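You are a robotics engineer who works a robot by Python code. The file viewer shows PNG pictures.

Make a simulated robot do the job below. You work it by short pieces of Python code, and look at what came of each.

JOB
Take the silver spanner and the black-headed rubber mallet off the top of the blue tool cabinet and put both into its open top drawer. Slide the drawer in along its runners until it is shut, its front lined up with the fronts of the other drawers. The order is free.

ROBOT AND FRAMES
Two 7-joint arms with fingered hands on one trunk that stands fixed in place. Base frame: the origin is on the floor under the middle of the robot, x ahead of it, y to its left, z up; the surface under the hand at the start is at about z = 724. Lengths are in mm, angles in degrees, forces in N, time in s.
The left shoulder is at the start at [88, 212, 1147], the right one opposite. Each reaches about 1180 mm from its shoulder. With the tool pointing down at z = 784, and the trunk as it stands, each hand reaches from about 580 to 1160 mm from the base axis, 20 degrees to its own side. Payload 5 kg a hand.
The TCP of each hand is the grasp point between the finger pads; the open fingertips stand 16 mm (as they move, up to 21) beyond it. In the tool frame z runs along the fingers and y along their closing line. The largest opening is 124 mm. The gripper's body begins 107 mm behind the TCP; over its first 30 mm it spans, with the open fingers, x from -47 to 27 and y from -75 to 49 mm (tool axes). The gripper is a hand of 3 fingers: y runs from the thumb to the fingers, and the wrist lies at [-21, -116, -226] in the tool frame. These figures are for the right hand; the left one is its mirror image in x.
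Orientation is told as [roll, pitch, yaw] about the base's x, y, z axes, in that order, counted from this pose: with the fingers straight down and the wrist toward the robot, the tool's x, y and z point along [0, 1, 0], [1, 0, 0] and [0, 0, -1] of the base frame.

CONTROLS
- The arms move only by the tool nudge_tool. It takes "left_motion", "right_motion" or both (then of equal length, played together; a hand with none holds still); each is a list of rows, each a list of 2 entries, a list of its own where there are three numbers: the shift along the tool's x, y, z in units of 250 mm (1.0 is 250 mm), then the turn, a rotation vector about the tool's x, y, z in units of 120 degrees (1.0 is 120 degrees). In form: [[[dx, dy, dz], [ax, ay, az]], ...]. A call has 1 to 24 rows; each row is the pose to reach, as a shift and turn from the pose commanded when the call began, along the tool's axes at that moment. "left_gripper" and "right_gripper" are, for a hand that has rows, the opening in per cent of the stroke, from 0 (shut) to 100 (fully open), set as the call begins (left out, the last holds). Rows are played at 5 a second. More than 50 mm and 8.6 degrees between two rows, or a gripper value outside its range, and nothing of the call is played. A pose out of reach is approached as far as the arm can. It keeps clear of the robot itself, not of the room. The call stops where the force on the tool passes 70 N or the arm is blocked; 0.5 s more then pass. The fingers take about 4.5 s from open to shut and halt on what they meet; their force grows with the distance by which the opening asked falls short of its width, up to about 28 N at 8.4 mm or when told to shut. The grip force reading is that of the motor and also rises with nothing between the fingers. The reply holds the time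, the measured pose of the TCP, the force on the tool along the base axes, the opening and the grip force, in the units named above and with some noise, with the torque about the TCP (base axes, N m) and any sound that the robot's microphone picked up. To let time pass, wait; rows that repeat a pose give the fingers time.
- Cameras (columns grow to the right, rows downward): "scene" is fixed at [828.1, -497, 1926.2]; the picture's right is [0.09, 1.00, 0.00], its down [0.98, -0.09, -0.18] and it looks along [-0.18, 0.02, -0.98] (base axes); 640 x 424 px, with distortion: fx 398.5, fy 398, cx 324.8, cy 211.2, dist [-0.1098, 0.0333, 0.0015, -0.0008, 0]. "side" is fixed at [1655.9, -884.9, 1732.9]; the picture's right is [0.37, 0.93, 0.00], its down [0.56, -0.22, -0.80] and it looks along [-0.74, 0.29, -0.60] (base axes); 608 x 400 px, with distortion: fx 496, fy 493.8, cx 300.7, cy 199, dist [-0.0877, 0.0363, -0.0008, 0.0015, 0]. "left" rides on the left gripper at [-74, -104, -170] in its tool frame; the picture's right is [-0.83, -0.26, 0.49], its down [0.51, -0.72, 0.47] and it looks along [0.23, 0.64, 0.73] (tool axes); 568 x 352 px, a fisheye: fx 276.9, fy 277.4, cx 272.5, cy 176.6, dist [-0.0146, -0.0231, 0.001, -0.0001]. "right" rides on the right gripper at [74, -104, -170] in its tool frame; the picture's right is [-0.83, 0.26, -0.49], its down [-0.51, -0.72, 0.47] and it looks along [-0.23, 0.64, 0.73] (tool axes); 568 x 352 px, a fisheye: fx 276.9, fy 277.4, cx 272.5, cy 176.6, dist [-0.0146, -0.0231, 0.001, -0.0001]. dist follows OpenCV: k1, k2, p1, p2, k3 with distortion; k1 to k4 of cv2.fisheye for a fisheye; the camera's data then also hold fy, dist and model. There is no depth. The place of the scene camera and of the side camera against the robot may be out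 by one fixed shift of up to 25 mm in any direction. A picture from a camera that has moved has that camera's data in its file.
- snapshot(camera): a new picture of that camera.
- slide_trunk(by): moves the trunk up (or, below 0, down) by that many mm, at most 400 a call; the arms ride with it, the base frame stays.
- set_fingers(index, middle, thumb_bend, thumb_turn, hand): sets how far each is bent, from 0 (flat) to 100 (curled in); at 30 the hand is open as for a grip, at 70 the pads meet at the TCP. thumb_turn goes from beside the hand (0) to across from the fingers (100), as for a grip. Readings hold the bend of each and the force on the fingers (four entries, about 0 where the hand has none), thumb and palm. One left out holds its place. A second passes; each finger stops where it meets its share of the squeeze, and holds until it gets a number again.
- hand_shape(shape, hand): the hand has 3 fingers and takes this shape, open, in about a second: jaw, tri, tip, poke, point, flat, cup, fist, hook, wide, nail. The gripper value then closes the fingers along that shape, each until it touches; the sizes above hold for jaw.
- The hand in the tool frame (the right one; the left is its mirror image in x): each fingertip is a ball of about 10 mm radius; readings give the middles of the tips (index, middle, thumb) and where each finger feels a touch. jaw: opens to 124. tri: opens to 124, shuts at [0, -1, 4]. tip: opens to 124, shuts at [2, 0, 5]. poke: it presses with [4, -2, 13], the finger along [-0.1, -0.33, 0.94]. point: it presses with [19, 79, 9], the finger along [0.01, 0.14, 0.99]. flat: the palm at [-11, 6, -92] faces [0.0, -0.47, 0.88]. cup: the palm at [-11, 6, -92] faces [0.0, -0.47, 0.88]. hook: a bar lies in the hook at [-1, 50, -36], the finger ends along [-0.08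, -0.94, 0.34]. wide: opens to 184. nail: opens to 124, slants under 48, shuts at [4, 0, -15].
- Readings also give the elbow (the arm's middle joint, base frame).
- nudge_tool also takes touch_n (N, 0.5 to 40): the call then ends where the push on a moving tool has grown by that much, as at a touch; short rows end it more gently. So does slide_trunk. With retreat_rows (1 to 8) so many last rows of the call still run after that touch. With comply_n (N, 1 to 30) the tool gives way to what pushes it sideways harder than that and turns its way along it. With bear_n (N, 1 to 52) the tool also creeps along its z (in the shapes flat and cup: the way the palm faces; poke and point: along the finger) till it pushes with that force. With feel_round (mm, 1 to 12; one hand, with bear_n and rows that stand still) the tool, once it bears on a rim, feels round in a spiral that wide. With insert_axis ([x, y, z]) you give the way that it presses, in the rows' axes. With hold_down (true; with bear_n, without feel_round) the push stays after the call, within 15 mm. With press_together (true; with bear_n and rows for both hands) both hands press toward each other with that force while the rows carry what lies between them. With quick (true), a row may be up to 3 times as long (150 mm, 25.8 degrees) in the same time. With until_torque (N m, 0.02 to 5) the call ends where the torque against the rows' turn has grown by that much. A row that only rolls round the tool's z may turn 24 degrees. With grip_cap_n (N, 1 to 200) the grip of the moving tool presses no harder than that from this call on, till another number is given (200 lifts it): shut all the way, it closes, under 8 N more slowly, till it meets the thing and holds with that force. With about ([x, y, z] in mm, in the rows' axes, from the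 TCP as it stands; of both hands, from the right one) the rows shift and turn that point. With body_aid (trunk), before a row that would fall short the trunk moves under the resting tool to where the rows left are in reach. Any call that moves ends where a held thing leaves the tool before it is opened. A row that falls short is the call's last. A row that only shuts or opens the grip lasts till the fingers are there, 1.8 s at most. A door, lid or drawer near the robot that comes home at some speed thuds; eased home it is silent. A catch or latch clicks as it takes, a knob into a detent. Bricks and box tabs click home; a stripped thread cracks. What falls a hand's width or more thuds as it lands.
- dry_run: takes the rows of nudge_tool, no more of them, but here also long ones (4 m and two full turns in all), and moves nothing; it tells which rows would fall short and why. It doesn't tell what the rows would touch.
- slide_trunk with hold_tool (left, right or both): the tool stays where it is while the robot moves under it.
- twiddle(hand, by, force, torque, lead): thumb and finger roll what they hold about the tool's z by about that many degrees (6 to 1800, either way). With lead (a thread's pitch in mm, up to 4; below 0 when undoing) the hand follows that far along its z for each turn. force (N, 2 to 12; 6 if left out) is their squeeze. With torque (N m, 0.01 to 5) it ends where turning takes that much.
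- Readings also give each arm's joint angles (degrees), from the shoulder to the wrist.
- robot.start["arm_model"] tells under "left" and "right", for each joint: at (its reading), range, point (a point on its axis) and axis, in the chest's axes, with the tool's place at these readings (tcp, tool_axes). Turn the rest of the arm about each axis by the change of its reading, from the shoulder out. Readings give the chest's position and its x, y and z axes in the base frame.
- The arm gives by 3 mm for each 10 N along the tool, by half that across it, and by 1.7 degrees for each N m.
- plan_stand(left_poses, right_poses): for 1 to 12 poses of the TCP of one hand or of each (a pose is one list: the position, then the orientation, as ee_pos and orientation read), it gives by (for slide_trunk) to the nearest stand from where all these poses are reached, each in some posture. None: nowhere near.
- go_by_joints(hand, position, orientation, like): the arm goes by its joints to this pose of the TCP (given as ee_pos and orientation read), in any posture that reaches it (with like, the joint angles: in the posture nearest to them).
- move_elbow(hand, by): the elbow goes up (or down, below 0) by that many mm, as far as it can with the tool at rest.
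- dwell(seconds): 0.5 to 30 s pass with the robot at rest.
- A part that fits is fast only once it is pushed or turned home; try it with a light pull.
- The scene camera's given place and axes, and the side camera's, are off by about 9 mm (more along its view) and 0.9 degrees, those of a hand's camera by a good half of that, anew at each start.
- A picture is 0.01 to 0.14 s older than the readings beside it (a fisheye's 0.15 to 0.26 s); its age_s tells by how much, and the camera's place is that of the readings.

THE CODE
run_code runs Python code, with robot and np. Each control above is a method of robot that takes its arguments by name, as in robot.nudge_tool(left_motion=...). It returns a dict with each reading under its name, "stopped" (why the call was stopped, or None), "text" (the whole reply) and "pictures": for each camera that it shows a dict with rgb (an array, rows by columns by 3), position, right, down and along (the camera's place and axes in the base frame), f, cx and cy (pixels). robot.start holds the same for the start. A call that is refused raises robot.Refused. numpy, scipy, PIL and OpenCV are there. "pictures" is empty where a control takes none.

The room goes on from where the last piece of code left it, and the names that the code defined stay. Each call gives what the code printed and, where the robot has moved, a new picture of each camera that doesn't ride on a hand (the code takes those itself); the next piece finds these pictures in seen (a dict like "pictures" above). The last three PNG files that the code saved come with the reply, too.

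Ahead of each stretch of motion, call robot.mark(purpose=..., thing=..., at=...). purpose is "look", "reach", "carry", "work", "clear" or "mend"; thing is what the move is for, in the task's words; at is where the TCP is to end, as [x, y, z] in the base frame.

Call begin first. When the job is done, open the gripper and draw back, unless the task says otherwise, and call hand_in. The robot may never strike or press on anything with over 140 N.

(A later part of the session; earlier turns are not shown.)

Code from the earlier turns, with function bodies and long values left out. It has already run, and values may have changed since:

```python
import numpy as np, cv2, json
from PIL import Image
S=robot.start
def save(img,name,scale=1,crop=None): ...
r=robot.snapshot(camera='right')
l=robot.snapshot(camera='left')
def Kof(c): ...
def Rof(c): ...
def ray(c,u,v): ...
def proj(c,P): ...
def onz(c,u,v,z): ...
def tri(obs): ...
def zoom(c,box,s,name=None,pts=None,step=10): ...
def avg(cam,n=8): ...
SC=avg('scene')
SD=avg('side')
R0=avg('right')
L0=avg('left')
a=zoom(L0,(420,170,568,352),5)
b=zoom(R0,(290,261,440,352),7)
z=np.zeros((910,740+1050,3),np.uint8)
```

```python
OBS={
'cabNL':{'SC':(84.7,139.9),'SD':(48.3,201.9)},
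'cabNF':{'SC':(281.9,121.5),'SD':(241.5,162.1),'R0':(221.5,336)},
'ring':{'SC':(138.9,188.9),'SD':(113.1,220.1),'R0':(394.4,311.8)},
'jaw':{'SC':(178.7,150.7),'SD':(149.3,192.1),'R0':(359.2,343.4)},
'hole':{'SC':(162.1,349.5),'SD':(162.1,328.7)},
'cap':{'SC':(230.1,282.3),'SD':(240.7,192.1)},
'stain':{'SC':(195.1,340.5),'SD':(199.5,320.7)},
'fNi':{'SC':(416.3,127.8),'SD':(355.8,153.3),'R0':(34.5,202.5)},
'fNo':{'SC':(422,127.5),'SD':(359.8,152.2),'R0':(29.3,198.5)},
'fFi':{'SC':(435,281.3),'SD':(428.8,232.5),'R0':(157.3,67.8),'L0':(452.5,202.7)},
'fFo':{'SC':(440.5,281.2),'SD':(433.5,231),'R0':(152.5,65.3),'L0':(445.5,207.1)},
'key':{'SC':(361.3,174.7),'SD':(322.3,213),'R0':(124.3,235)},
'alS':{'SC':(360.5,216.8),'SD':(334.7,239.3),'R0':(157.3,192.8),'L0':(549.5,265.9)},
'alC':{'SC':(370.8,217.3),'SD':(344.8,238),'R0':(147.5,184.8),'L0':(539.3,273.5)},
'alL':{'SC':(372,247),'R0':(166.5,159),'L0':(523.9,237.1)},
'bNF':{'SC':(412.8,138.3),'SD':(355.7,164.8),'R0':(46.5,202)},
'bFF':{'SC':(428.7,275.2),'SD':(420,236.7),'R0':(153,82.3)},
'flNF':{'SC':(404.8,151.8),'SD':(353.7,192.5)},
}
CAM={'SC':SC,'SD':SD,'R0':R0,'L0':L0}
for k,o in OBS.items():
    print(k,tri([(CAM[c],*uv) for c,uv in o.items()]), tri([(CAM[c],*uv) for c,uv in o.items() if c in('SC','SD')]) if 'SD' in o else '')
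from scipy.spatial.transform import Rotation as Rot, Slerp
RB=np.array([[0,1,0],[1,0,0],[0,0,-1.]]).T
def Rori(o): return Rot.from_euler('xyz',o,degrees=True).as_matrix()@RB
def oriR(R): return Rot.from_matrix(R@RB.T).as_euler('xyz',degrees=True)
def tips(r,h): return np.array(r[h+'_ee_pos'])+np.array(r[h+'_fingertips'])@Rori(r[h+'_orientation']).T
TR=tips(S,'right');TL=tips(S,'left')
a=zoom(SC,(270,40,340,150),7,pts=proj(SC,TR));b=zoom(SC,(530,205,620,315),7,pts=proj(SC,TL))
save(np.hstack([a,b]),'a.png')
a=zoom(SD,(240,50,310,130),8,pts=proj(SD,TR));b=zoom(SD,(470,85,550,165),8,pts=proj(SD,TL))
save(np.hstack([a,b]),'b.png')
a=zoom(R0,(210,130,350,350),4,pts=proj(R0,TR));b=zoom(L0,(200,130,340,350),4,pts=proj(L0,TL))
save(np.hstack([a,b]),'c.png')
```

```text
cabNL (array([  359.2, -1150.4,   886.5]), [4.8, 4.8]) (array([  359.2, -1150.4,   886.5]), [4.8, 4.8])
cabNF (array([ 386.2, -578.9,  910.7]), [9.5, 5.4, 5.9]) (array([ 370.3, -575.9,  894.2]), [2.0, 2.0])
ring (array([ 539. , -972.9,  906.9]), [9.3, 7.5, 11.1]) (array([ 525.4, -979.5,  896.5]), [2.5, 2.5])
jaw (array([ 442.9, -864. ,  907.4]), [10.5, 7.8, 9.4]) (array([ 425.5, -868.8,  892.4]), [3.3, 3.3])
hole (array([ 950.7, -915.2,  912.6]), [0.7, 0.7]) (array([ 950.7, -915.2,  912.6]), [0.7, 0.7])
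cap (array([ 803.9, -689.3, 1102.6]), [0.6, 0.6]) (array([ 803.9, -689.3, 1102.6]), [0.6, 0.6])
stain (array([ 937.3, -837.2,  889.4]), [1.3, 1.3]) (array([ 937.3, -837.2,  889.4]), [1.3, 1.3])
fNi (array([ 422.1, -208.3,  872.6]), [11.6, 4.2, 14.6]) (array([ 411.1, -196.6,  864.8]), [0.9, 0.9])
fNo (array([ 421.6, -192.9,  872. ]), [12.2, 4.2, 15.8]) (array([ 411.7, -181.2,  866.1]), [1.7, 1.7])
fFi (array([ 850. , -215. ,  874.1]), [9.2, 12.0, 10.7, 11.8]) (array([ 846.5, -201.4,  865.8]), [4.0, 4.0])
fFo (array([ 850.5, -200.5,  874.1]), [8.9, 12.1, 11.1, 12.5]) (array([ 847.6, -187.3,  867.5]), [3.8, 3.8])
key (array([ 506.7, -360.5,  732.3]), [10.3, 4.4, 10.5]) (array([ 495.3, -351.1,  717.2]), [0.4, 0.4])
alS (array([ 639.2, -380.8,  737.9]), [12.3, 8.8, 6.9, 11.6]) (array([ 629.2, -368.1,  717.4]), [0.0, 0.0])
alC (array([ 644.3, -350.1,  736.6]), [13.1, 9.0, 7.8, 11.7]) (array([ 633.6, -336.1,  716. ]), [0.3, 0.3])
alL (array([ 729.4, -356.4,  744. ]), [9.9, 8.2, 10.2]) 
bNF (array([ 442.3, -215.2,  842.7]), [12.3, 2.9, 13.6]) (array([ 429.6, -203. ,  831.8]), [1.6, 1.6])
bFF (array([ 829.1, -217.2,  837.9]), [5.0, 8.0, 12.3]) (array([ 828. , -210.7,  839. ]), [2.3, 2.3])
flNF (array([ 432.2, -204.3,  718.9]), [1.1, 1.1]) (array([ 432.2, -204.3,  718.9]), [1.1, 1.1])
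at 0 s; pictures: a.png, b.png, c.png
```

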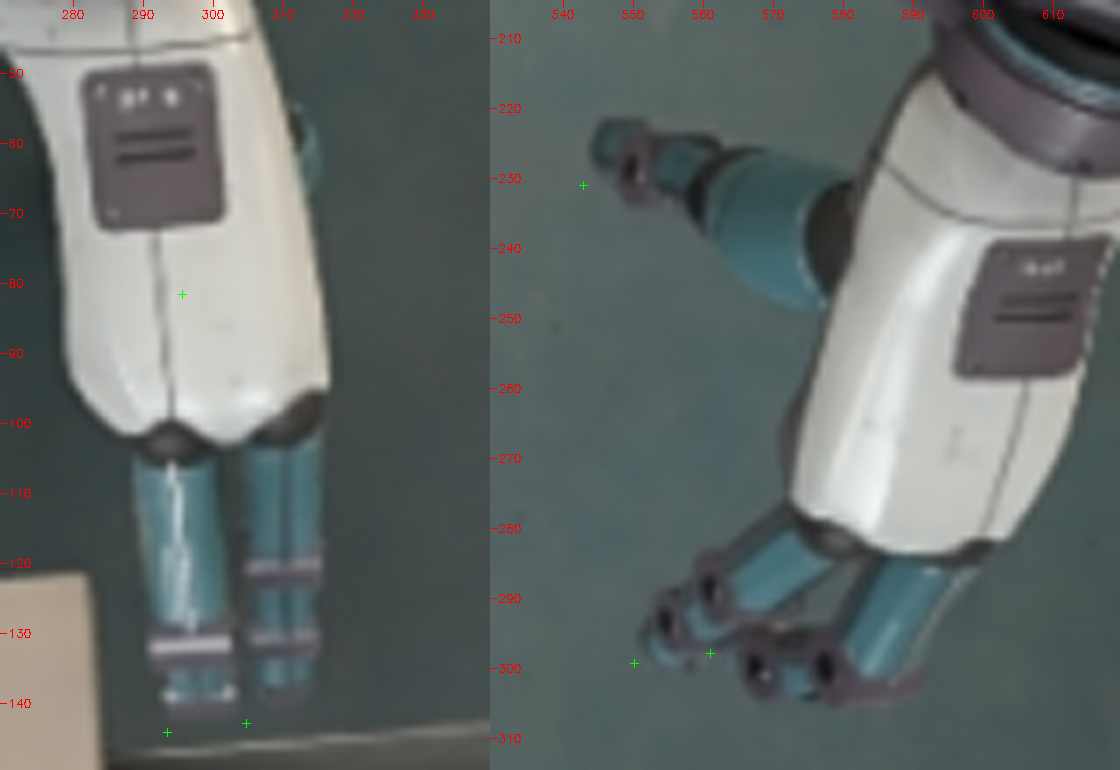

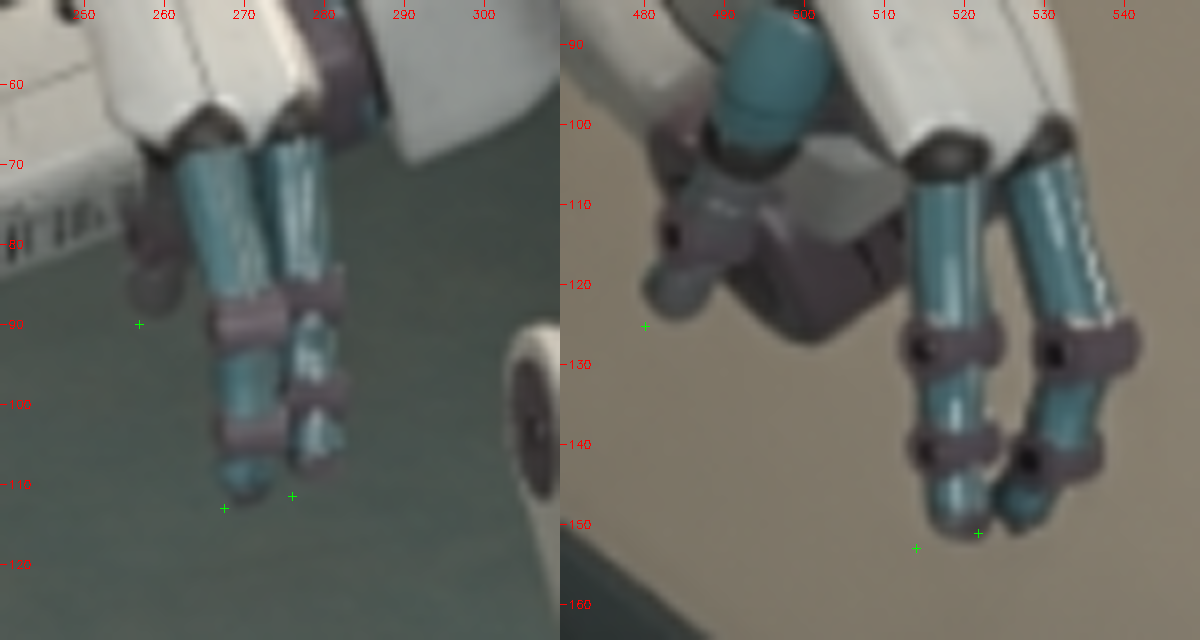

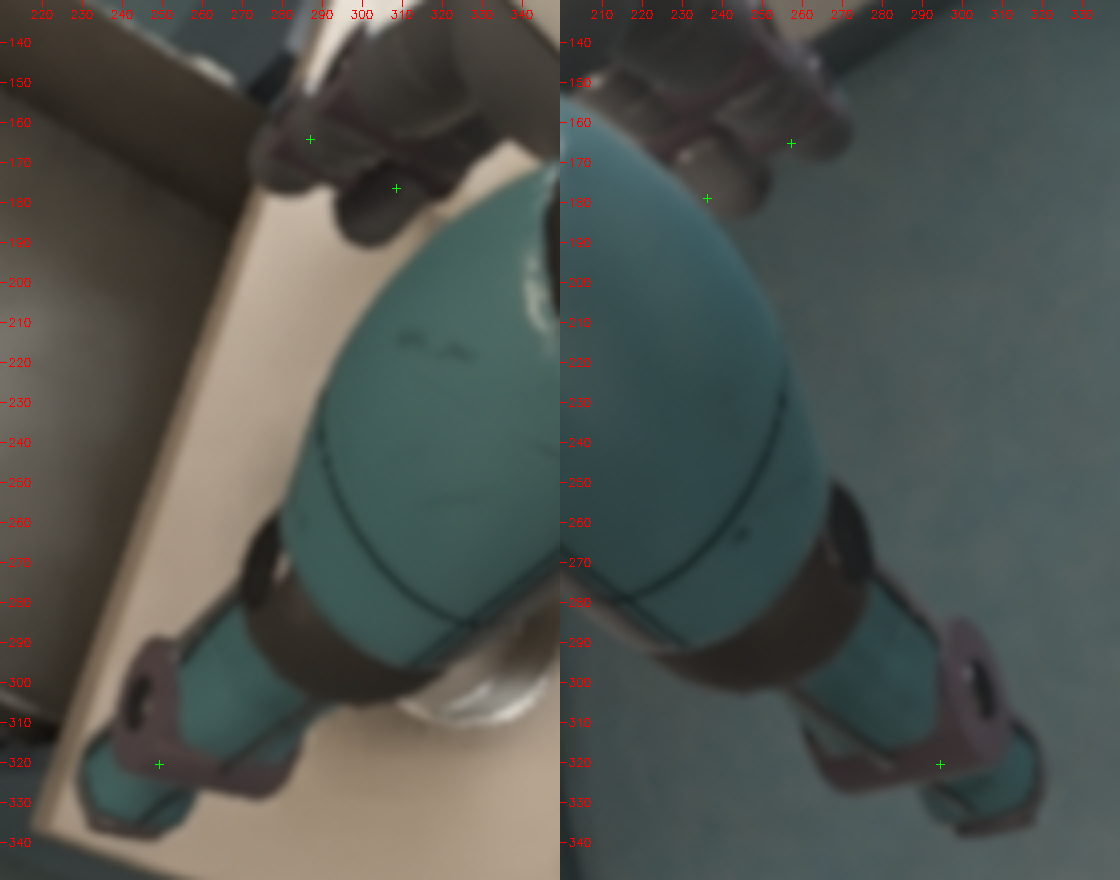

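```python
from scipy.optimize import least_squares
KNOWN=[('SD',TR[2],(259,85.5),1),('SD',TR[1],(270.3,109),1),('SD',TR[0],(279,105.5),1),
('SD',TL[2],(484,121),1),('SD',TL[0],(519.3,148.3),1),('SD',TL[1],(527.3,147.3),1),
('SC',TR[0],(309.5,136),1.5),('SC',TR[1],(297.5,137.5),1.5),('SC',TL[2],(548.5,225.5),1.2),('SC',TL[0],(555.5,295.5),1.5),
('R0',TR[0],(281.5,169),2),('R0',TR[1],(302,182.5),2),('R0',TR[2],(243.5,325),3),
('L0',TL[0],(263.5,160.5),2),('L0',TL[1],(243.5,175),2),('L0',TL[2],(305,323),3)]
GRP={'SC':0,'SD':1,'R0':2,'L0':3}
def corr(c,g,X=None):
    X=XC if X is None else X
    p=X[6*g:6*g+6]; R=Rof(c); U,_,V=np.linalg.svd(R);R=U@V
    d=dict(c); d['position']=np.array(c['position'])+R@p[:3]+(X[24:27] if g<2 else 0)
    R2=R@Rot.from_rotvec(np.radians(p[3:])).as_matrix()
    d['right'],d['down'],d['along']=R2.T
    return d
ZC={'cabNL':('top',0,1),'cabNF':('top',0,1),'stain':('top',0,1),'ring':('top',6,2),'jaw':('top',4,2),
    'alS':('fl',2,1),'alC':('fl',2,1),'alL':('fl',2,1),'key':('fl',5,2),'flNF':('fl',0,1),
    'fNi':('ft',0,.7),'fNo':('ft',0,.7),'fFi':('ft',0,.7),'fFo':('ft',0,.7),'bNF':('bt',0,.7),'bFF':('bt',0,.7)}
ZN=['top','fl','ft','bt']; ZKNOWN={}
def bundle(verbose=True):
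    global XC,PT,ZZ
    names=list(OBS)
    P0=np.array([tri([(CAM[c],*uv) for c,uv in OBS[k].items()])[0] for k in names])
    x0=np.r_[np.zeros(27),[900,730,870,840],P0.ravel()]
    def res(x):
        cs={k:corr(CAM[k],GRP[k],x) for k in CAM}; P=x[31:].reshape(-1,3); r=[]
        for i,k in enumerate(names):
            for c,uv in OBS[k].items(): r+=list((proj(cs[c],P[i])[0]-uv)/(0.6 if GRP[c]<2 else 1.0))
        for c,Q,uv,s in KNOWN: r+=list((proj(cs[c],Q)[0]-uv)/s)
        for i,k in enumerate(names):
            if k in ZC: r.append((P[i,2]-x[27+ZN.index(ZC[k][0])]-ZC[k][1])/ZC[k][2])
        for k,(z,s) in ZKNOWN.items(): r.append((x[27+ZN.index(k)]-z)/s)
        for g in range(4):
            s=1 if g<2 else .6
            r+=list(x[6*g:6*g+6]/(s*np.array([5,5,9,.6,.6,.6])))
        r+=list(x[24:27]/12)
        return np.array(r)
    o=least_squares(res,x0,loss='soft_l1',f_scale=2)
    XC=o.x[:27];ZZ=dict(zip(ZN,o.x[27:31]));PT=dict(zip(names,o.x[31:].reshape(-1,3)))
    if verbose:
        sd=np.sqrt(np.diag(np.linalg.inv(o.jac.T@o.jac)))
        print('cost',o.cost,len(o.fun));print(XC[:24].reshape(4,6).round(2),XC[24:].round(1));print(ZZ,sd[27:31].round(1))
        for i,k in enumerate(names): print(k,PT[k].round(1),sd[31+3*i:34+3*i].round(1))
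bundle()
```

```text
cost 19.5958156287357 181
[[ 2.33  1.67 -6.85 -0.64 -0.37 -0.66]
 [-4.1   2.51  9.69  0.2   0.16 -0.06]
 [ 3.55 -5.02 -7.74  0.09  0.28  0.15]
 [-4.47  2.66  6.48 -0.18 -0.38  0.19]] [  1.2  -7.3 -12.2]
{'top': np.float64(899.5884676553469), 'fl': np.float64(724.4671676823598), 'ft': np.float64(868.814198757465), 'bt': np.float64(839.8096010154426)} [2.3 2.6 1.9 2.5]
cabNL [  393.7 -1148.7   899.6] [3.4 3.3 2.5]
cabNF [ 394.2 -589.1  899.6] [2.1 1.7 2.3]
ring [ 552.3 -982.9  905.7] [2.6 2.5 2.6]
jaw [ 454.5 -875.1  902.9] [2.5 2.3 2.5]
hole [ 969.1 -918.7  924.4] [2.7 2.4 3.1]
cap [ 819.2 -699.  1101.4] [2.2 1.8 2.5]
stain [ 954.8 -842.8  899.8] [2.4 2.2 2.4]
fNi [ 429.9 -216.2  868.8] [2.1 1.9 2. ]
fNo [ 429.4 -200.9  868.7] [2.1 2.  2. ]
fFi [ 857.6 -217.4  868.8] [1.5 1.5 1.9]
fFo [ 858.  -203.   868.9] [1.5 1.5 1.9]
key [ 516.9 -368.7  728.6] [2.2 1.9 2.9]
alS [ 647.1 -384.3  726.5] [2.  1.7 2.6]
alC [ 651.9 -353.3  726.4] [2.  1.7 2.6]
alL [ 741.8 -357.9  726.5] [2.  1.9 2.7]
bNF [ 450.5 -223.3  839.7] [2.2 2.  2.5]
bFF [ 838.3 -226.   839.9] [1.8 1.8 2.5]
flNF [ 451.2 -223.6  724.6] [2.9 2.3 2.8]
at 0 s; pictures: none, as the robot has not moved
```

```python
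ZKNOWN={'fl':(724,1.0)};bundle(False)
sc,sd_,r0,l0=[corr(CAM[k],GRP[k]) for k in ['SC','SD','R0','L0']]
def A(x,y): return (70+x/5-.5,110+y/5-.5)
def B(x,y): return (40+x/5-.5,150+y/5-.5)
print('head centre',tri([(sc,*A(498,642)),(sd_,*B(574,447))]))
print('head/handle joint',tri([(sc,*A(496,697)),(sd_,*B(578,486))]))
for n,p,z in [('head near',(498,586),927),('head far',(498,697),927),('head face R',(593,644),927),('head L',(385,640),940),('shaft L1',(471,710),926),('shaft R1',(521,710),926),('shaft L2',(459,960),918),('shaft R2',(509,960),918),('grip L',(443,1120),916),('grip R',(512,1120),916),('end',(472,1228),915),
  ('sp ring end',(335,411),905),('sp tipA',(543,174),903),('sp tipB',(574,192),903),('sp sh1',(375,377),905),('sp sh2',(525,230),905),('sp mid',(450,303),905),
  ('dish c',(830,368),902),('dish L',(675,355),940),('dish R',(960,355),940),('dish N',(818,212),940),('cup base',(884,627),900),('cup top',(846,610),1000),('bottle base',(895,865),900)]:
    print(n,onz(sc,*A(*p),z).round(1))
for n,p,z in [('shaft L1',(553,500),926),('shaft R1',(608,500),926),('shaft L2',(568,680),918),('shaft R2',(626,680),918)]: print('sd',n,onz(sd_,*B(*p),z).round(1))
print('collar',tri([(sc,*A(479,1023)),(sd_,*B(600,735))]))
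print('handle far corner',tri([(sc,270+1046/6-.5,115+742/6-.5),(r0,20+358/4-.5,50+193/4-.5),(l0,420+196/5-.5,170+590/5-.5)]))
print('handle near corner',tri([(sc,270+997/6-.5,115+340/6-.5),(r0,20+148/4-.5,50+415/4-.5)]))
print('handle far root',tri([(l0,420+275/5-.5,170+523/5-.5),(sc,270+965/6-.5,115+753/6-.5)]))
print('door front top edge', onz(r0,20+1145/4,50+85/4,869),onz(r0,20+1046/4,50+362/4,869))
zoom(SC,(128,138,192,200),16,'a.png');zoom(SD,(104,182,164,230),16,'b.png')
a=R0['rgb'].astype(float); zoom(np.clip(a*2.2,0,255),(140,270,260,352),9,'c.png')
```

```text
head centre (array([ 694. , -892.3,  928.6]), [0.1, 0.1])
head/handle joint (array([ 721.8, -894.5,  927.4]), [0.1, 0.1])
head near [ 664.9 -892.7  927. ]
head far [ 721.9 -893.5  927. ]
head face R [ 698.6 -843.6  927. ]
head L [ 690.1 -946.9  940. ]
shaft L1 [ 727.3 -908.2  926. ]
shaft R1 [ 729.3 -882.1  926. ]
shaft L2 [ 852.1 -920.3  918. ]
shaft R2 [ 853.7 -894.4  918. ]
grip L [ 930.5 -931.6  916. ]
grip R [ 932.6 -896.1  916. ]
end [ 984.1 -918.9  915. ]
sp ring end [ 559.2 -990.7  905. ]
sp tipA [ 435.5 -875.9  903. ]
sp tipB [ 447.5 -858.6  903. ]
sp sh1 [ 542.3 -968.5  905. ]
sp sh2 [ 467.4 -885.2  905. ]
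sp mid [ 504.8 -926.9  905. ]
dish c [ 558.1 -721.7  902. ]
dish L [ 554.6 -793.5  940. ]
dish R [ 567.2 -646.7  940. ]
dish N [ 484.4 -716.8  940. ]
cup base [ 698.  -699.5  900. ]
cup top [ 701.8 -697.7 1000. ]
bottle base [ 820.1 -699.9  900. ]
sd shaft L1 [ 725.7 -907.2  926. ]
sd shaft R1 [ 735.1 -882.7  926. ]
sd shaft L2 [ 837.4 -917.9  918. ]
sd shaft R2 [ 846.5 -893.9  918. ]
collar (array([ 883.1, -908.7,  925.8]), [1.1, 1.1])
handle far corner (array([ 740.6, -165.4,  820. ]), [0.7, 2.6, 2.1])
handle near corner (array([ 547.5, -164.4,  822.1]), [0.3, 0.3])
handle far root (array([ 744. , -202.6,  814.1]), [1.3, 1.3])
door front top edge [1268.81733628 -578.26088875  869.        ] [ 868.75813595 -581.50706341  869.        ]
at 0 s; pictures: a.png, b.png, c.png
```

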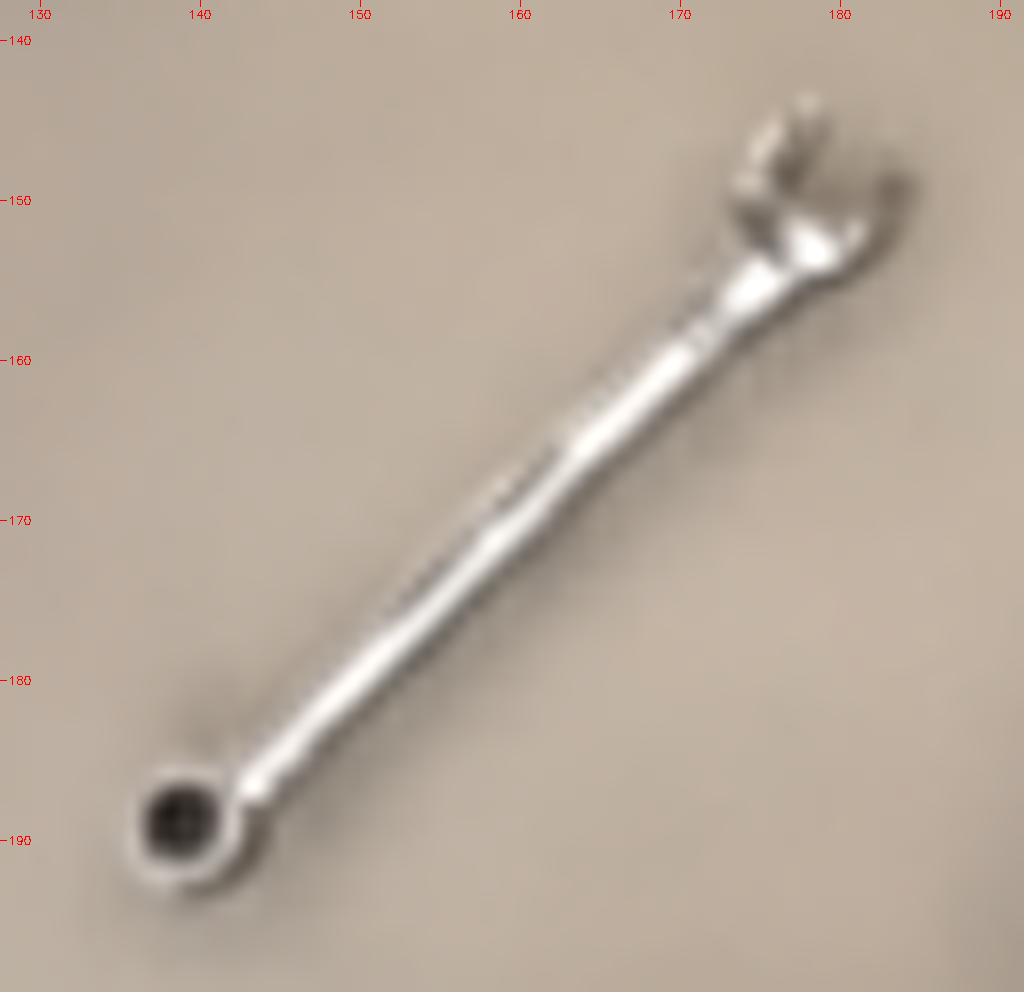

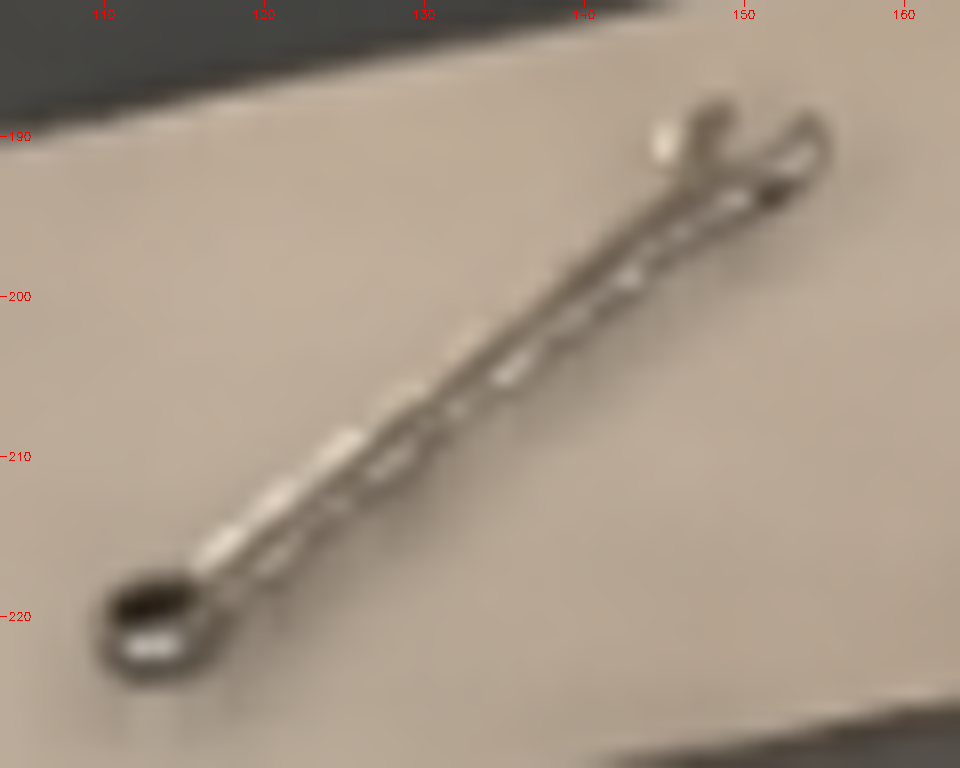

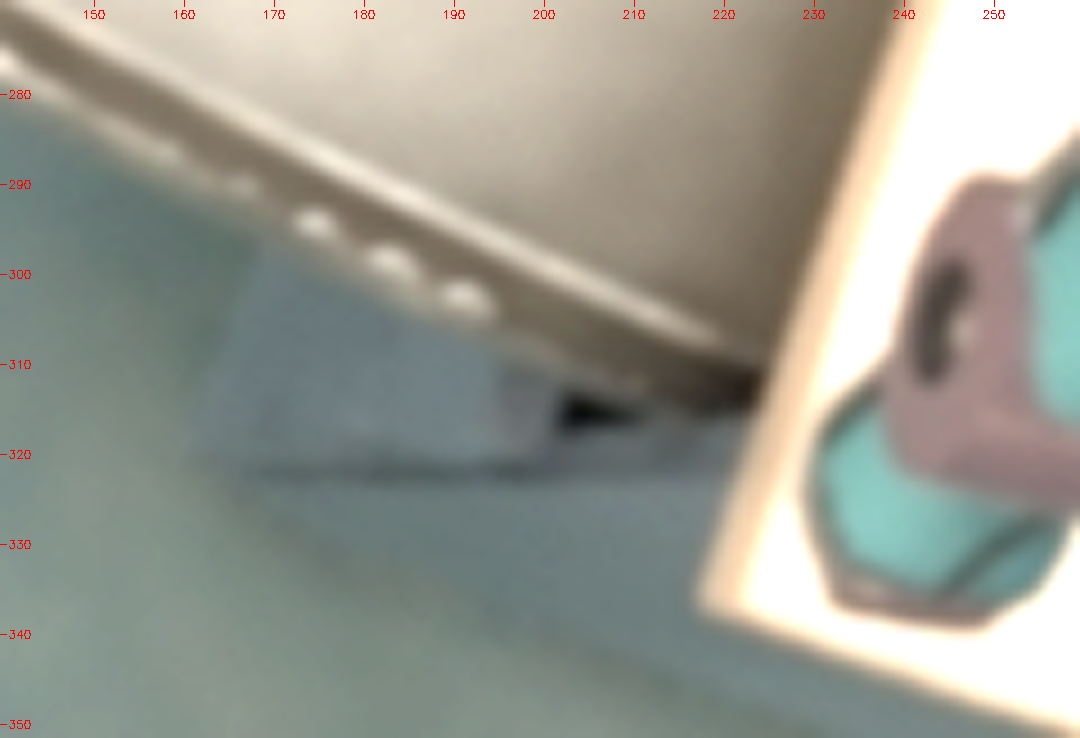

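```python
LAST=dict(S)
CMD={h:(np.array(S[h+'_ee_pos'],float),Rori(S[h+'_orientation'])) for h in('left','right')}
def rows_of(h,poses):
    p0,R0_=CMD[h]
    return [[list(map(float,R0_.T@(np.array(p)-p0)/250)),list(map(float,np.degrees(Rot.from_matrix(R0_.T@R).as_rotvec())/120))] for p,R in poses]
def P(pos,o): return (np.array(pos,float),Rori(o))
def dry(h,poses):
    r=robot.dry_run(**{h+'_motion':rows_of(h,poses)}); return r
for name,ps in [('sp42',[P([503,-926,1000],[0,0,42]),P([503,-926,905],[0,0,42]),P([503,-926,1020],[0,0,42]),P([550,-400,1020],[0,0,0]),P([587,-335,730],[0,0,0])]),
  ('sp-138',[P([503,-926,1000],[0,0,-138]),P([503,-926,905],[0,0,-138])]),
  ('mal',[P([600,-850,1100],[0,0,-60]),P([755,-899,1030],[0,0,-95]),P([755,-899,925],[0,0,-95]),P([755,-899,1030],[0,0,-95]),P([570,-880,1160],[0,0,-92]),P([570,-490,1160],[0,0,-90]),P([570,-490,750],[0,0,-90])])]:
    r=dry('right',ps);print(name,r['text']);print([k for k in r])
r=dry('left',[P([640,-120,800],[-50,0,0]),]);print(r['text'])
```

```text
sp42 every row is in reach
right fingertips at the last pose, as now bent (base frame): [[658.0, -327.0, 726.0], [659.0, -352.0, 725.0], [515.0, -336.0, 728.0]]
['stopped', 'text', 'every row is in reach', 'right fingertips at the last pose, as now bent (base frame)', 'pictures']
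sp-138 right hand would fall short: row 1 (row 1: joint 6 at its end (1 is at the shoulder); short by 46.0 mm and 14.0 degrees; another posture of the arm reaches the last pose; with body_aid the robot looks for a place from which the rows are in reach)
right fingertips at the last pose, as now bent (base frame): [[456.0, -981.0, 902.0], [439.0, -963.0, 901.0], [556.0, -879.0, 904.0]]
['stopped', 'text', 'right hand would fall short', 'right fingertips at the last pose, as now bent (base frame)', 'pictures']
mal every row is in reach
right fingertips at the last pose, as now bent (base frame): [[579.0, -562.0, 746.0], [554.0, -563.0, 745.0], [570.0, -419.0, 748.0]]
['stopped', 'text', 'every row is in reach', 'right fingertips at the last pose, as now bent (base frame)', 'pictures']
every row is in reach
left fingertips at the last pose, as now bent (base frame): [[710.0, -128.0, 805.0], [710.0, -113.0, 785.0], [567.0, -121.0, 800.0]]
at 0 s; pictures: scene, side
```

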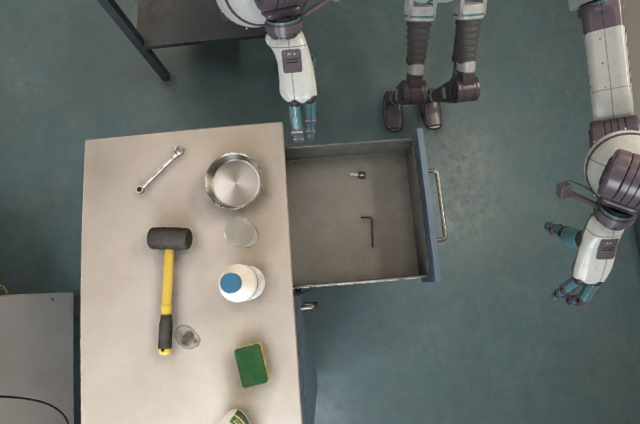

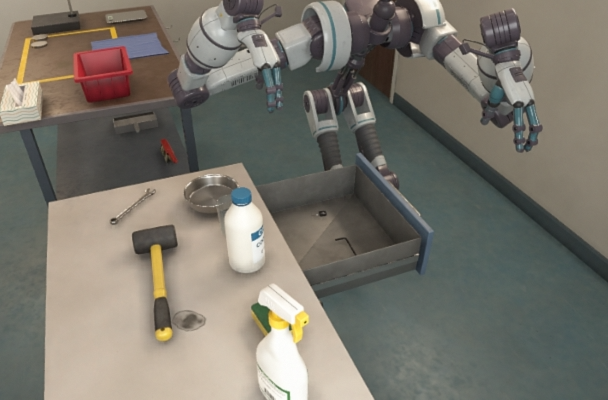

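```python
AM=S['arm_model']
def fk(h,q,r=None):
    r=r or LAST; m=AM[h]; C=np.array(r['chest axes']).T; c=np.array(r['chest position'])
    R=np.eye(3);t=np.zeros(3);pts=[]
    for i in range(7):
        p=np.array(m['point'][i]);a=np.array(m['axis'][i]);a=a/np.linalg.norm(a)
        pts.append(C@(R@p+t)+c)
        Ri=Rot.from_rotvec(a*np.radians(q[i]-m['at'][i])).as_matrix()
        t=R@(p-Ri@p)+t;R=R@Ri
    return C@(R@np.array(m['tcp'])+t)+c, C@R@np.array(m['tool_axes']).T, np.array(pts)
def ik(h,p,R,q0):
    lo,hi=np.array(AM[h]['range']).T
    def f(q):
        a,b,_=fk(h,q); return np.r_[a-p,300*Rot.from_matrix(b@R.T).as_rotvec(),0.05*(q-q0)]
    o=least_squares(f,np.clip(q0,lo+.01,hi-.01),bounds=(lo,hi)); return o.x,np.linalg.norm(o.fun[:6])
def sim(h,poses,q=None,start=None):
    q=np.array(LAST[h+'_joint angles'] if q is None else q,float); pr=start or CMD[h]
    for p,R in poses:
        n=max(2,int(max(np.linalg.norm(p-pr[0])/40,np.degrees(Rot.from_matrix(R@pr[1].T).magnitude())/8))+1)
        sl=Slerp([0,1],Rot.from_matrix([pr[1],R]))
        for s in np.linspace(0,1,n)[1:]:
            q,e=ik(h,pr[0]+(p-pr[0])*s,sl(s).as_matrix(),q)
        pts=fk(h,q)[2];print(p.round(),oriR(R).round(),'q',q.round(),'e',round(e,1),'elb',pts[3].round(),'fa',pts[4].round(),'wr',pts[5].round());pr=(p,R)
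    return q
q=sim('right',[P([503,-926,1000],[0,0,42]),P([503,-926,905],[0,0,42]),P([503,-926,1020],[0,0,42]),P([550,-400,1020],[0,0,0]),P([587,-335,730],[0,0,0]),P([560,-400,1050],[0,0,-20]),P([600,-850,1100],[0,0,-60]),P([755,-899,1030],[0,0,-95]),P([755,-899,925],[0,0,-95]),P([755,-899,1030],[0,0,-95]),P([570,-880,1160],[0,0,-92]),P([570,-490,1160],[0,0,-90]),P([570,-490,750],[0,0,-90])])
print('table leg foot',onz(sc,415/2.5,200/2.5,0))
for z in (750,800,850,900): print(z,onz(sd_,0,133,z).round(),onz(sd_,172,99,z).round())
print('cup rim',tri([(sc,*A(776,612)),(sd_,*B(882,262))]),'dish rim',tri([(sc,*A(818,355)),(sd_,*B(858,202))]))
```

```text
[ 503. -926. 1000.] [ 0.  0. 42.] q [  3.  94.  34.  44. 126. -92. -83.] e 0.1 elb [ 142. -687. 1181.] fa [ 217. -811. 1195.] wr [  431. -1019.  1226.]
[ 503. -926.  905.] [ 0.  0. 42.] q [ -5.  93.  30.  45. 135. -84. -89.] e 0.0 elb [ 138. -688. 1160.] fa [ 215. -812. 1154.] wr [  431. -1019.  1131.]
[ 503. -926. 1020.] [ 0.  0. 42.] q [  5.  95.  34.  43. 126. -94. -83.] e 0.0 elb [ 145. -686. 1190.] fa [ 220. -810. 1207.] wr [  431. -1019.  1245.]
[ 550. -400. 1020.] [0. 0. 0.] q [  5.  85.  46. 135.  75. -78.  43.] e 0.0 elb [ 104. -690. 1123.] fa [ 226. -622. 1166.] wr [ 434. -421. 1245.]
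[ 587. -335.  730.] [0. 0. 0.] q [-32. 108.  32. 130.  28. -48.  86.] e 0.0 elb [ 249. -661. 1188.] fa [ 338. -579. 1107.] wr [ 471. -356.  955.]
[ 560. -400. 1050.] [  0.   0. -20.] q [  2.  94.  50. 136.  71. -87.  67.] e 0.0 elb [ 137. -687. 1183.] fa [ 253. -605. 1219.] wr [ 444. -381. 1275.]
[ 600. -850. 1100.] [  0.   0. -60.] q [  2.  90.  53.  86.  58. -89.  49.] e 0.0 elb [ 120. -690. 1158.] fa [ 247. -737. 1211.] wr [ 524. -760. 1325.]
[ 755. -899. 1030.] [  0.   0. -95.] q [-29. 121.  50.  46.  74. -81.  80.] e 0.0 elb [ 336. -609. 1251.] fa [ 459. -686. 1261.] wr [ 744. -782. 1255.]
[ 755. -899.  925.] [  0.   0. -95.] q [-37. 119.  50.  48.  75. -74.  86.] e 0.0 elb [ 338. -616. 1213.] fa [ 462. -691. 1202.] wr [ 744. -782. 1150.]
[ 755. -899. 1030.] [  0.   0. -95.] q [-29. 121.  50.  46.  74. -81.  80.] e 0.0 elb [ 336. -609. 1251.] fa [ 459. -686. 1261.] wr [ 744. -782. 1255.]
[ 570. -880. 1160.] [  0.   0. -92.] q [   2.   97.   54.   78.   53. -106.   72.] e 0.0 elb [ 153. -682. 1212.] fa [ 278. -732. 1268.] wr [ 553. -764. 1385.]
[ 570. -490. 1160.] [  0.   0. -90.] q [  15.  116.   36.  117.   89. -114.  123.] e 0.0 elb [ 188. -631. 1357.] fa [ 317. -565. 1378.] wr [ 549. -374. 1385.]
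[ 570. -490.  750.] [  0.   0. -90.] q [-25. 118.  26. 121.  63. -84. 151.] e 0.0 elb [ 305. -627. 1246.] fa [ 402. -562. 1158.] wr [ 549. -374.  975.]
table leg foot [ -290.46818679 -1275.72600402     0.        ]
750 [ -422. -1399.   750.] [-466. -679.  750.]
800 [ -314. -1373.   800.] [-356. -690.  800.]
850 [ -207. -1346.   850.] [-247. -701.  850.]
900 [  -99. -1320.   900.] [-137. -712.  900.]
cup rim (array([ 699.5, -732.3,  999.9]), [1.6, 1.6]) dish rim (array([ 561. , -719.4,  940. ]), [0.0, 0.0])
at 0 s; pictures: none, as the robot has not moved
```

```python
from scipy.ndimage import gaussian_filter1d
def path(h,wps,v=42,w=7.2,blend=1.2,ease=(2.0,2.5),n=None,start=None):
    # polyline through wps with rounded corners; v mm and w degrees per row at the most
    W=[start or CMD[h]]+list(wps)
    c=[0]
    for a,b in zip(W[:-1],W[1:]):
        c.append(c[-1]+max(np.linalg.norm(b[0]-a[0])/v,np.degrees(Rot.from_matrix(b[1]@a[1].T).magnitude())/w,1e-3))
    c=np.array(c);L=c[-1];N=2001;s=np.linspace(0,L,N)
    pos=np.array([np.interp(s,c,[x[0][i] for x in W]) for i in range(3)]).T
    q=Slerp(c,Rot.from_matrix([x[1] for x in W]))(s).as_quat()
    for i in range(1,N):
        if q[i]@q[i-1]<0:q[i]*=-1
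    D=np.c_[pos,q]
    if blend>0 and len(W)>2:
        E=np.r_[2*D[0]-D[:0:-1],D,2*D[-1]-D[-2::-1]]
        D=gaussian_filter1d(E,blend/L*N,axis=0,mode='nearest')[N-1:2*N-1]
    ta,td=ease; T=L+(ta+td)/2
    if T<ta+td: k=np.sqrt(2*L/(ta+td));ta*=k;td*=k;T=ta+td
    n=n or int(np.ceil(T))
    tt=np.linspace(0,T,N);vel=np.minimum(1,np.minimum(tt/max(ta,1e-6),(T-tt)/max(td,1e-6)));u=np.cumsum(vel);u=(u-u[0])/(u[-1]-u[0])
    out=[]
    for i in range(1,n+1):
        x=np.interp(T*i/n,tt,u)*L;d=np.array([np.interp(x,s,D[:,j]) for j in range(7)])
        out.append((d[:3],Rot.from_quat(d[3:]).as_matrix()))
    out[-1]=W[-1]
    return out
def show(r,h):
    print('t',r['clock'],'stopped:',r['stopped'])
    for k in ['ee_pos','orientation','force','ft_torque','grip_width','finger_force','finger forces','fingertips','joint angles','elbow']: print('  ',h,k,r.get(h+'_'+k))
    ex=[k for k in r if k not in S and k!='text']
    for k in ex: print('  +',k,r[k])
    print('   chest',r.get('chest position'))
def upd(r):
    global LAST
    LAST={**LAST,**r}; return r
def go(right=None,left=None,quiet=False,**kw):
    a={}
    if right: a['right_motion']=rows_of('right',right)
    if left: a['left_motion']=rows_of('left',left)
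    r=upd(robot.nudge_tool(**a,**kw))
    for h,ps in(('right',right),('left',left)):
        if ps:
            if r['stopped'] or any(k in kw for k in('bear_n','comply_n')) or np.linalg.norm(np.array(r[h+'_ee_pos'])-ps[-1][0])>8:
                CMD[h]=(np.array(r[h+'_ee_pos'],float),Rori(r[h+'_orientation']))
            else: CMD[h]=ps[-1]
            if not quiet: show(r,h)
    return r
SPC=np.array([501.,-923.,900.]);YS=42
Rs=Rori([0,0,YS]); pre=SPC-Rs@np.array([4,0,0])+[0,0,45]
ps=path('right',[P([488,-860,1075],[0,0,34]),P(pre+[0,0,55],[0,0,YS]),P(pre,[0,0,YS])])
print(len(ps),[p.round().tolist() for p,_ in ps])
d=dry('right',ps);print(d['text'])
if 'every row is in reach' in d:
    robot.mark(purpose='reach',thing='silver spanner',at=[float(pre[0]),float(pre[1]),902.])
    r=upd(robot.hand_shape(shape='nail',hand='right'))
    r=go(right=ps,right_gripper=20)
    print(r['text'])
    R1=avg('right',6);save(R1['rgb'],'a.png',2.5)
```

```text
15 [[459.0, -529.0, 1137.0], [462.0, -557.0, 1132.0], [465.0, -596.0, 1124.0], [469.0, -635.0, 1117.0], [472.0, -674.0, 1110.0], [475.0, -713.0, 1102.0], [479.0, -752.0, 1095.0], [482.0, -791.0, 1087.0], [486.0, -827.0, 1076.0], [490.0, -861.0, 1059.0], [495.0, -888.0, 1035.0], [500.0, -908.0, 1005.0], [502.0, -920.0, 973.0], [503.0, -925.0, 952.0], [504.0, -926.0, 945.0]]
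every row is in reach
right fingertips at the last pose, as now bent (base frame): [[550.0, -873.0, 942.0], [568.0, -890.0, 941.0], [450.0, -975.0, 944.0]]
t 4.3 stopped: None
   right ee_pos [504.5, -925.8, 946.1]
   right orientation [-0.1, -0.1, 41.7]
   right force [0.0, 0.6, 0.1]
   right ft_torque [0.01, 0.01, 0.01]
   right grip_width 26.2
   right finger_force 0.1
   right finger forces [0.0, 0.0, 0.0, 0.0, 0.1, 0.0]
   right fingertips [[5.0, 22.9, -14.6], [-13.8, -3.9, -57.0], [3.0, -23.8, -16.6]]
   right joint angles [6.1, 93.7, 23.1, 44.8, 132.1, -86.8, -86.6]
   right elbow [138.7, -686.6, 1171.6]
  + right joints allow a turn about the tool's z of [240.0, -30.0]
   chest [71.7, 0.6, 1157.9]
clock: 4.3
left_ee_pos: [832.4, -25.4, 1116.5]
left_orientation: [0.0, 0.0, 0.0]
left_force: [0.2, 0.3, 0.6]
left_ft_torque: [0.01, 0.0, 0.01]
left_grip_width: 123.8
left_finger_force: 0.1
left_shape: jaw
left_bend: [30.0, 30.0, 30.0, 97.0]
left_finger forces: [0.1, 0.0, 0.0, 0.0, 0.1, 0.1]
left_fingertips: [[-8.9, 70.9, 4.3], [15.7, 70.7, 4.5], [0.1, -71.5, 2.2]]
left_joint angles: [103.9, 6.7, -35.2, 91.8, 26.3, -115.1, 39.5]
left_elbow: [552.0, 244.7, 1019.3]
right_ee_pos: [504.5, -925.8, 946.1]
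right_orientation: [-0.1, -0.1, 41.7]
right_force: [0.0, 0.6, 0.1]
right_ft_torque: [0.01, 0.01, 0.01]
right_grip_width: 26.2
right_finger_force: 0.1
right_shape: nail
right_bend: [71.0, 93.0, 50.0, 100.0]
right_finger forces: [0.0, 0.0, 0.0, 0.0, 0.1, 0.0]
right_fingertips: [[5.0, 22.9, -14.6], [-13.8, -3.9, -57.0], [3.0, -23.8, -16.6]]
right_joint angles: [6.1, 93.7, 23.1, 44.8, 132.1, -86.8, -86.6]
right_elbow: [138.7, -686.6, 1171.6]
right joints allow a turn about the tool's z of: [240.0, -30.0]
trunk travel left (down, up): [-339.0, 224.0]
chest position: [71.7, 0.6, 1157.9]
chest axes: [[0.8378, 0.0, -0.5459], [0.0, 1.0, -0.0001], [0.5459, 0.0, 0.8378]]
at 4 s; pictures: scene, side, a.png
```

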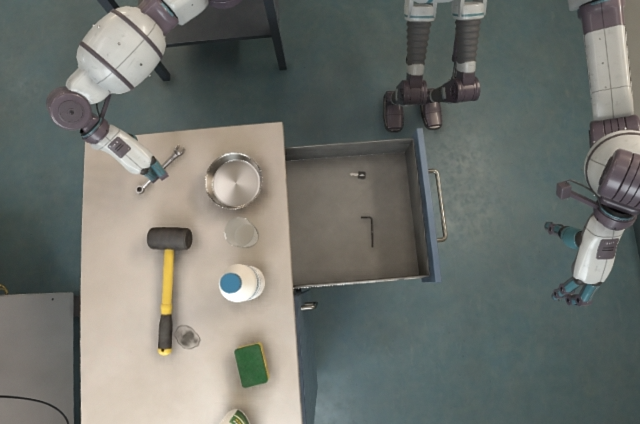

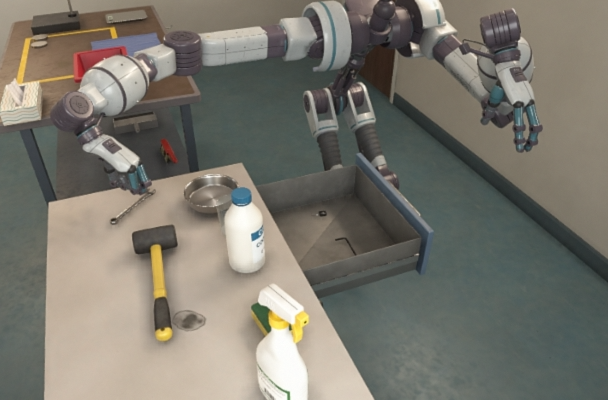

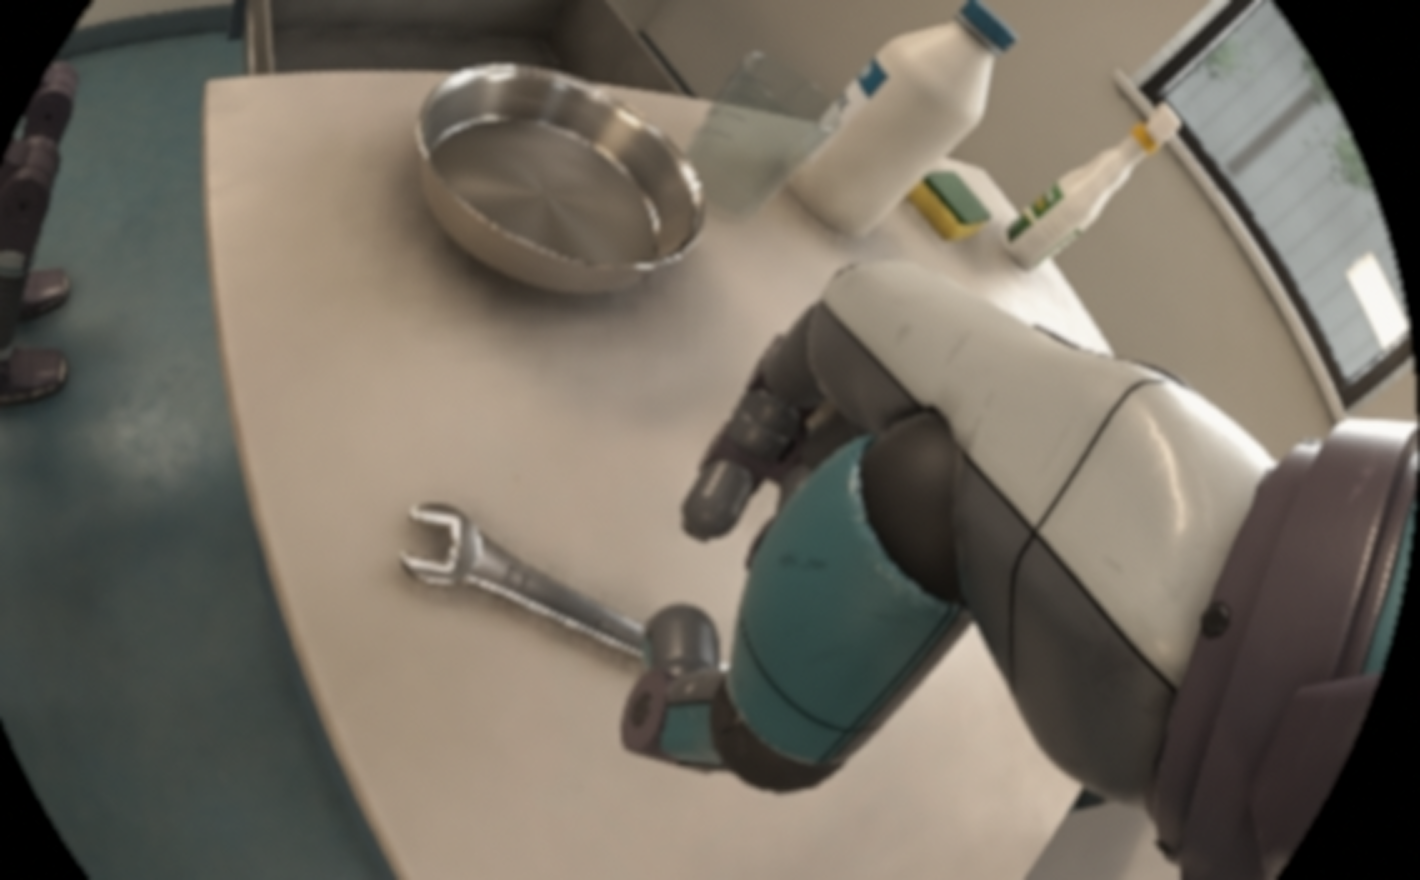

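```python
SC1=avg('scene');SD1=avg('side');T1=tips(LAST,'right')
r1=corr(R1,2)
pp=[PT['jaw'],PT['ring'],SPC+[0,0,4],[467.4,-885.2,905],T1[0],T1[2]]
zoom(R1,(150,175,320,310),8,'a.png',pts=proj(r1,pp))
a=zoom(SC1,(120,135,195,205),10,pts=proj(corr(SC1,0),T1[[0,2]]));b=zoom(SD1,(95,160,170,230),10,pts=proj(corr(SD1,1),T1[[0,2]]))
save(np.hstack([a,b]),'b.png')
zoom(R1,(70,0,420,130),4,'c.png',pts=proj(r1,[PT['cabNF'],PT['cap'],[558.1,-721.7,902]]))
```

```text
at 4 s; pictures: a.png, b.png, c.png
```

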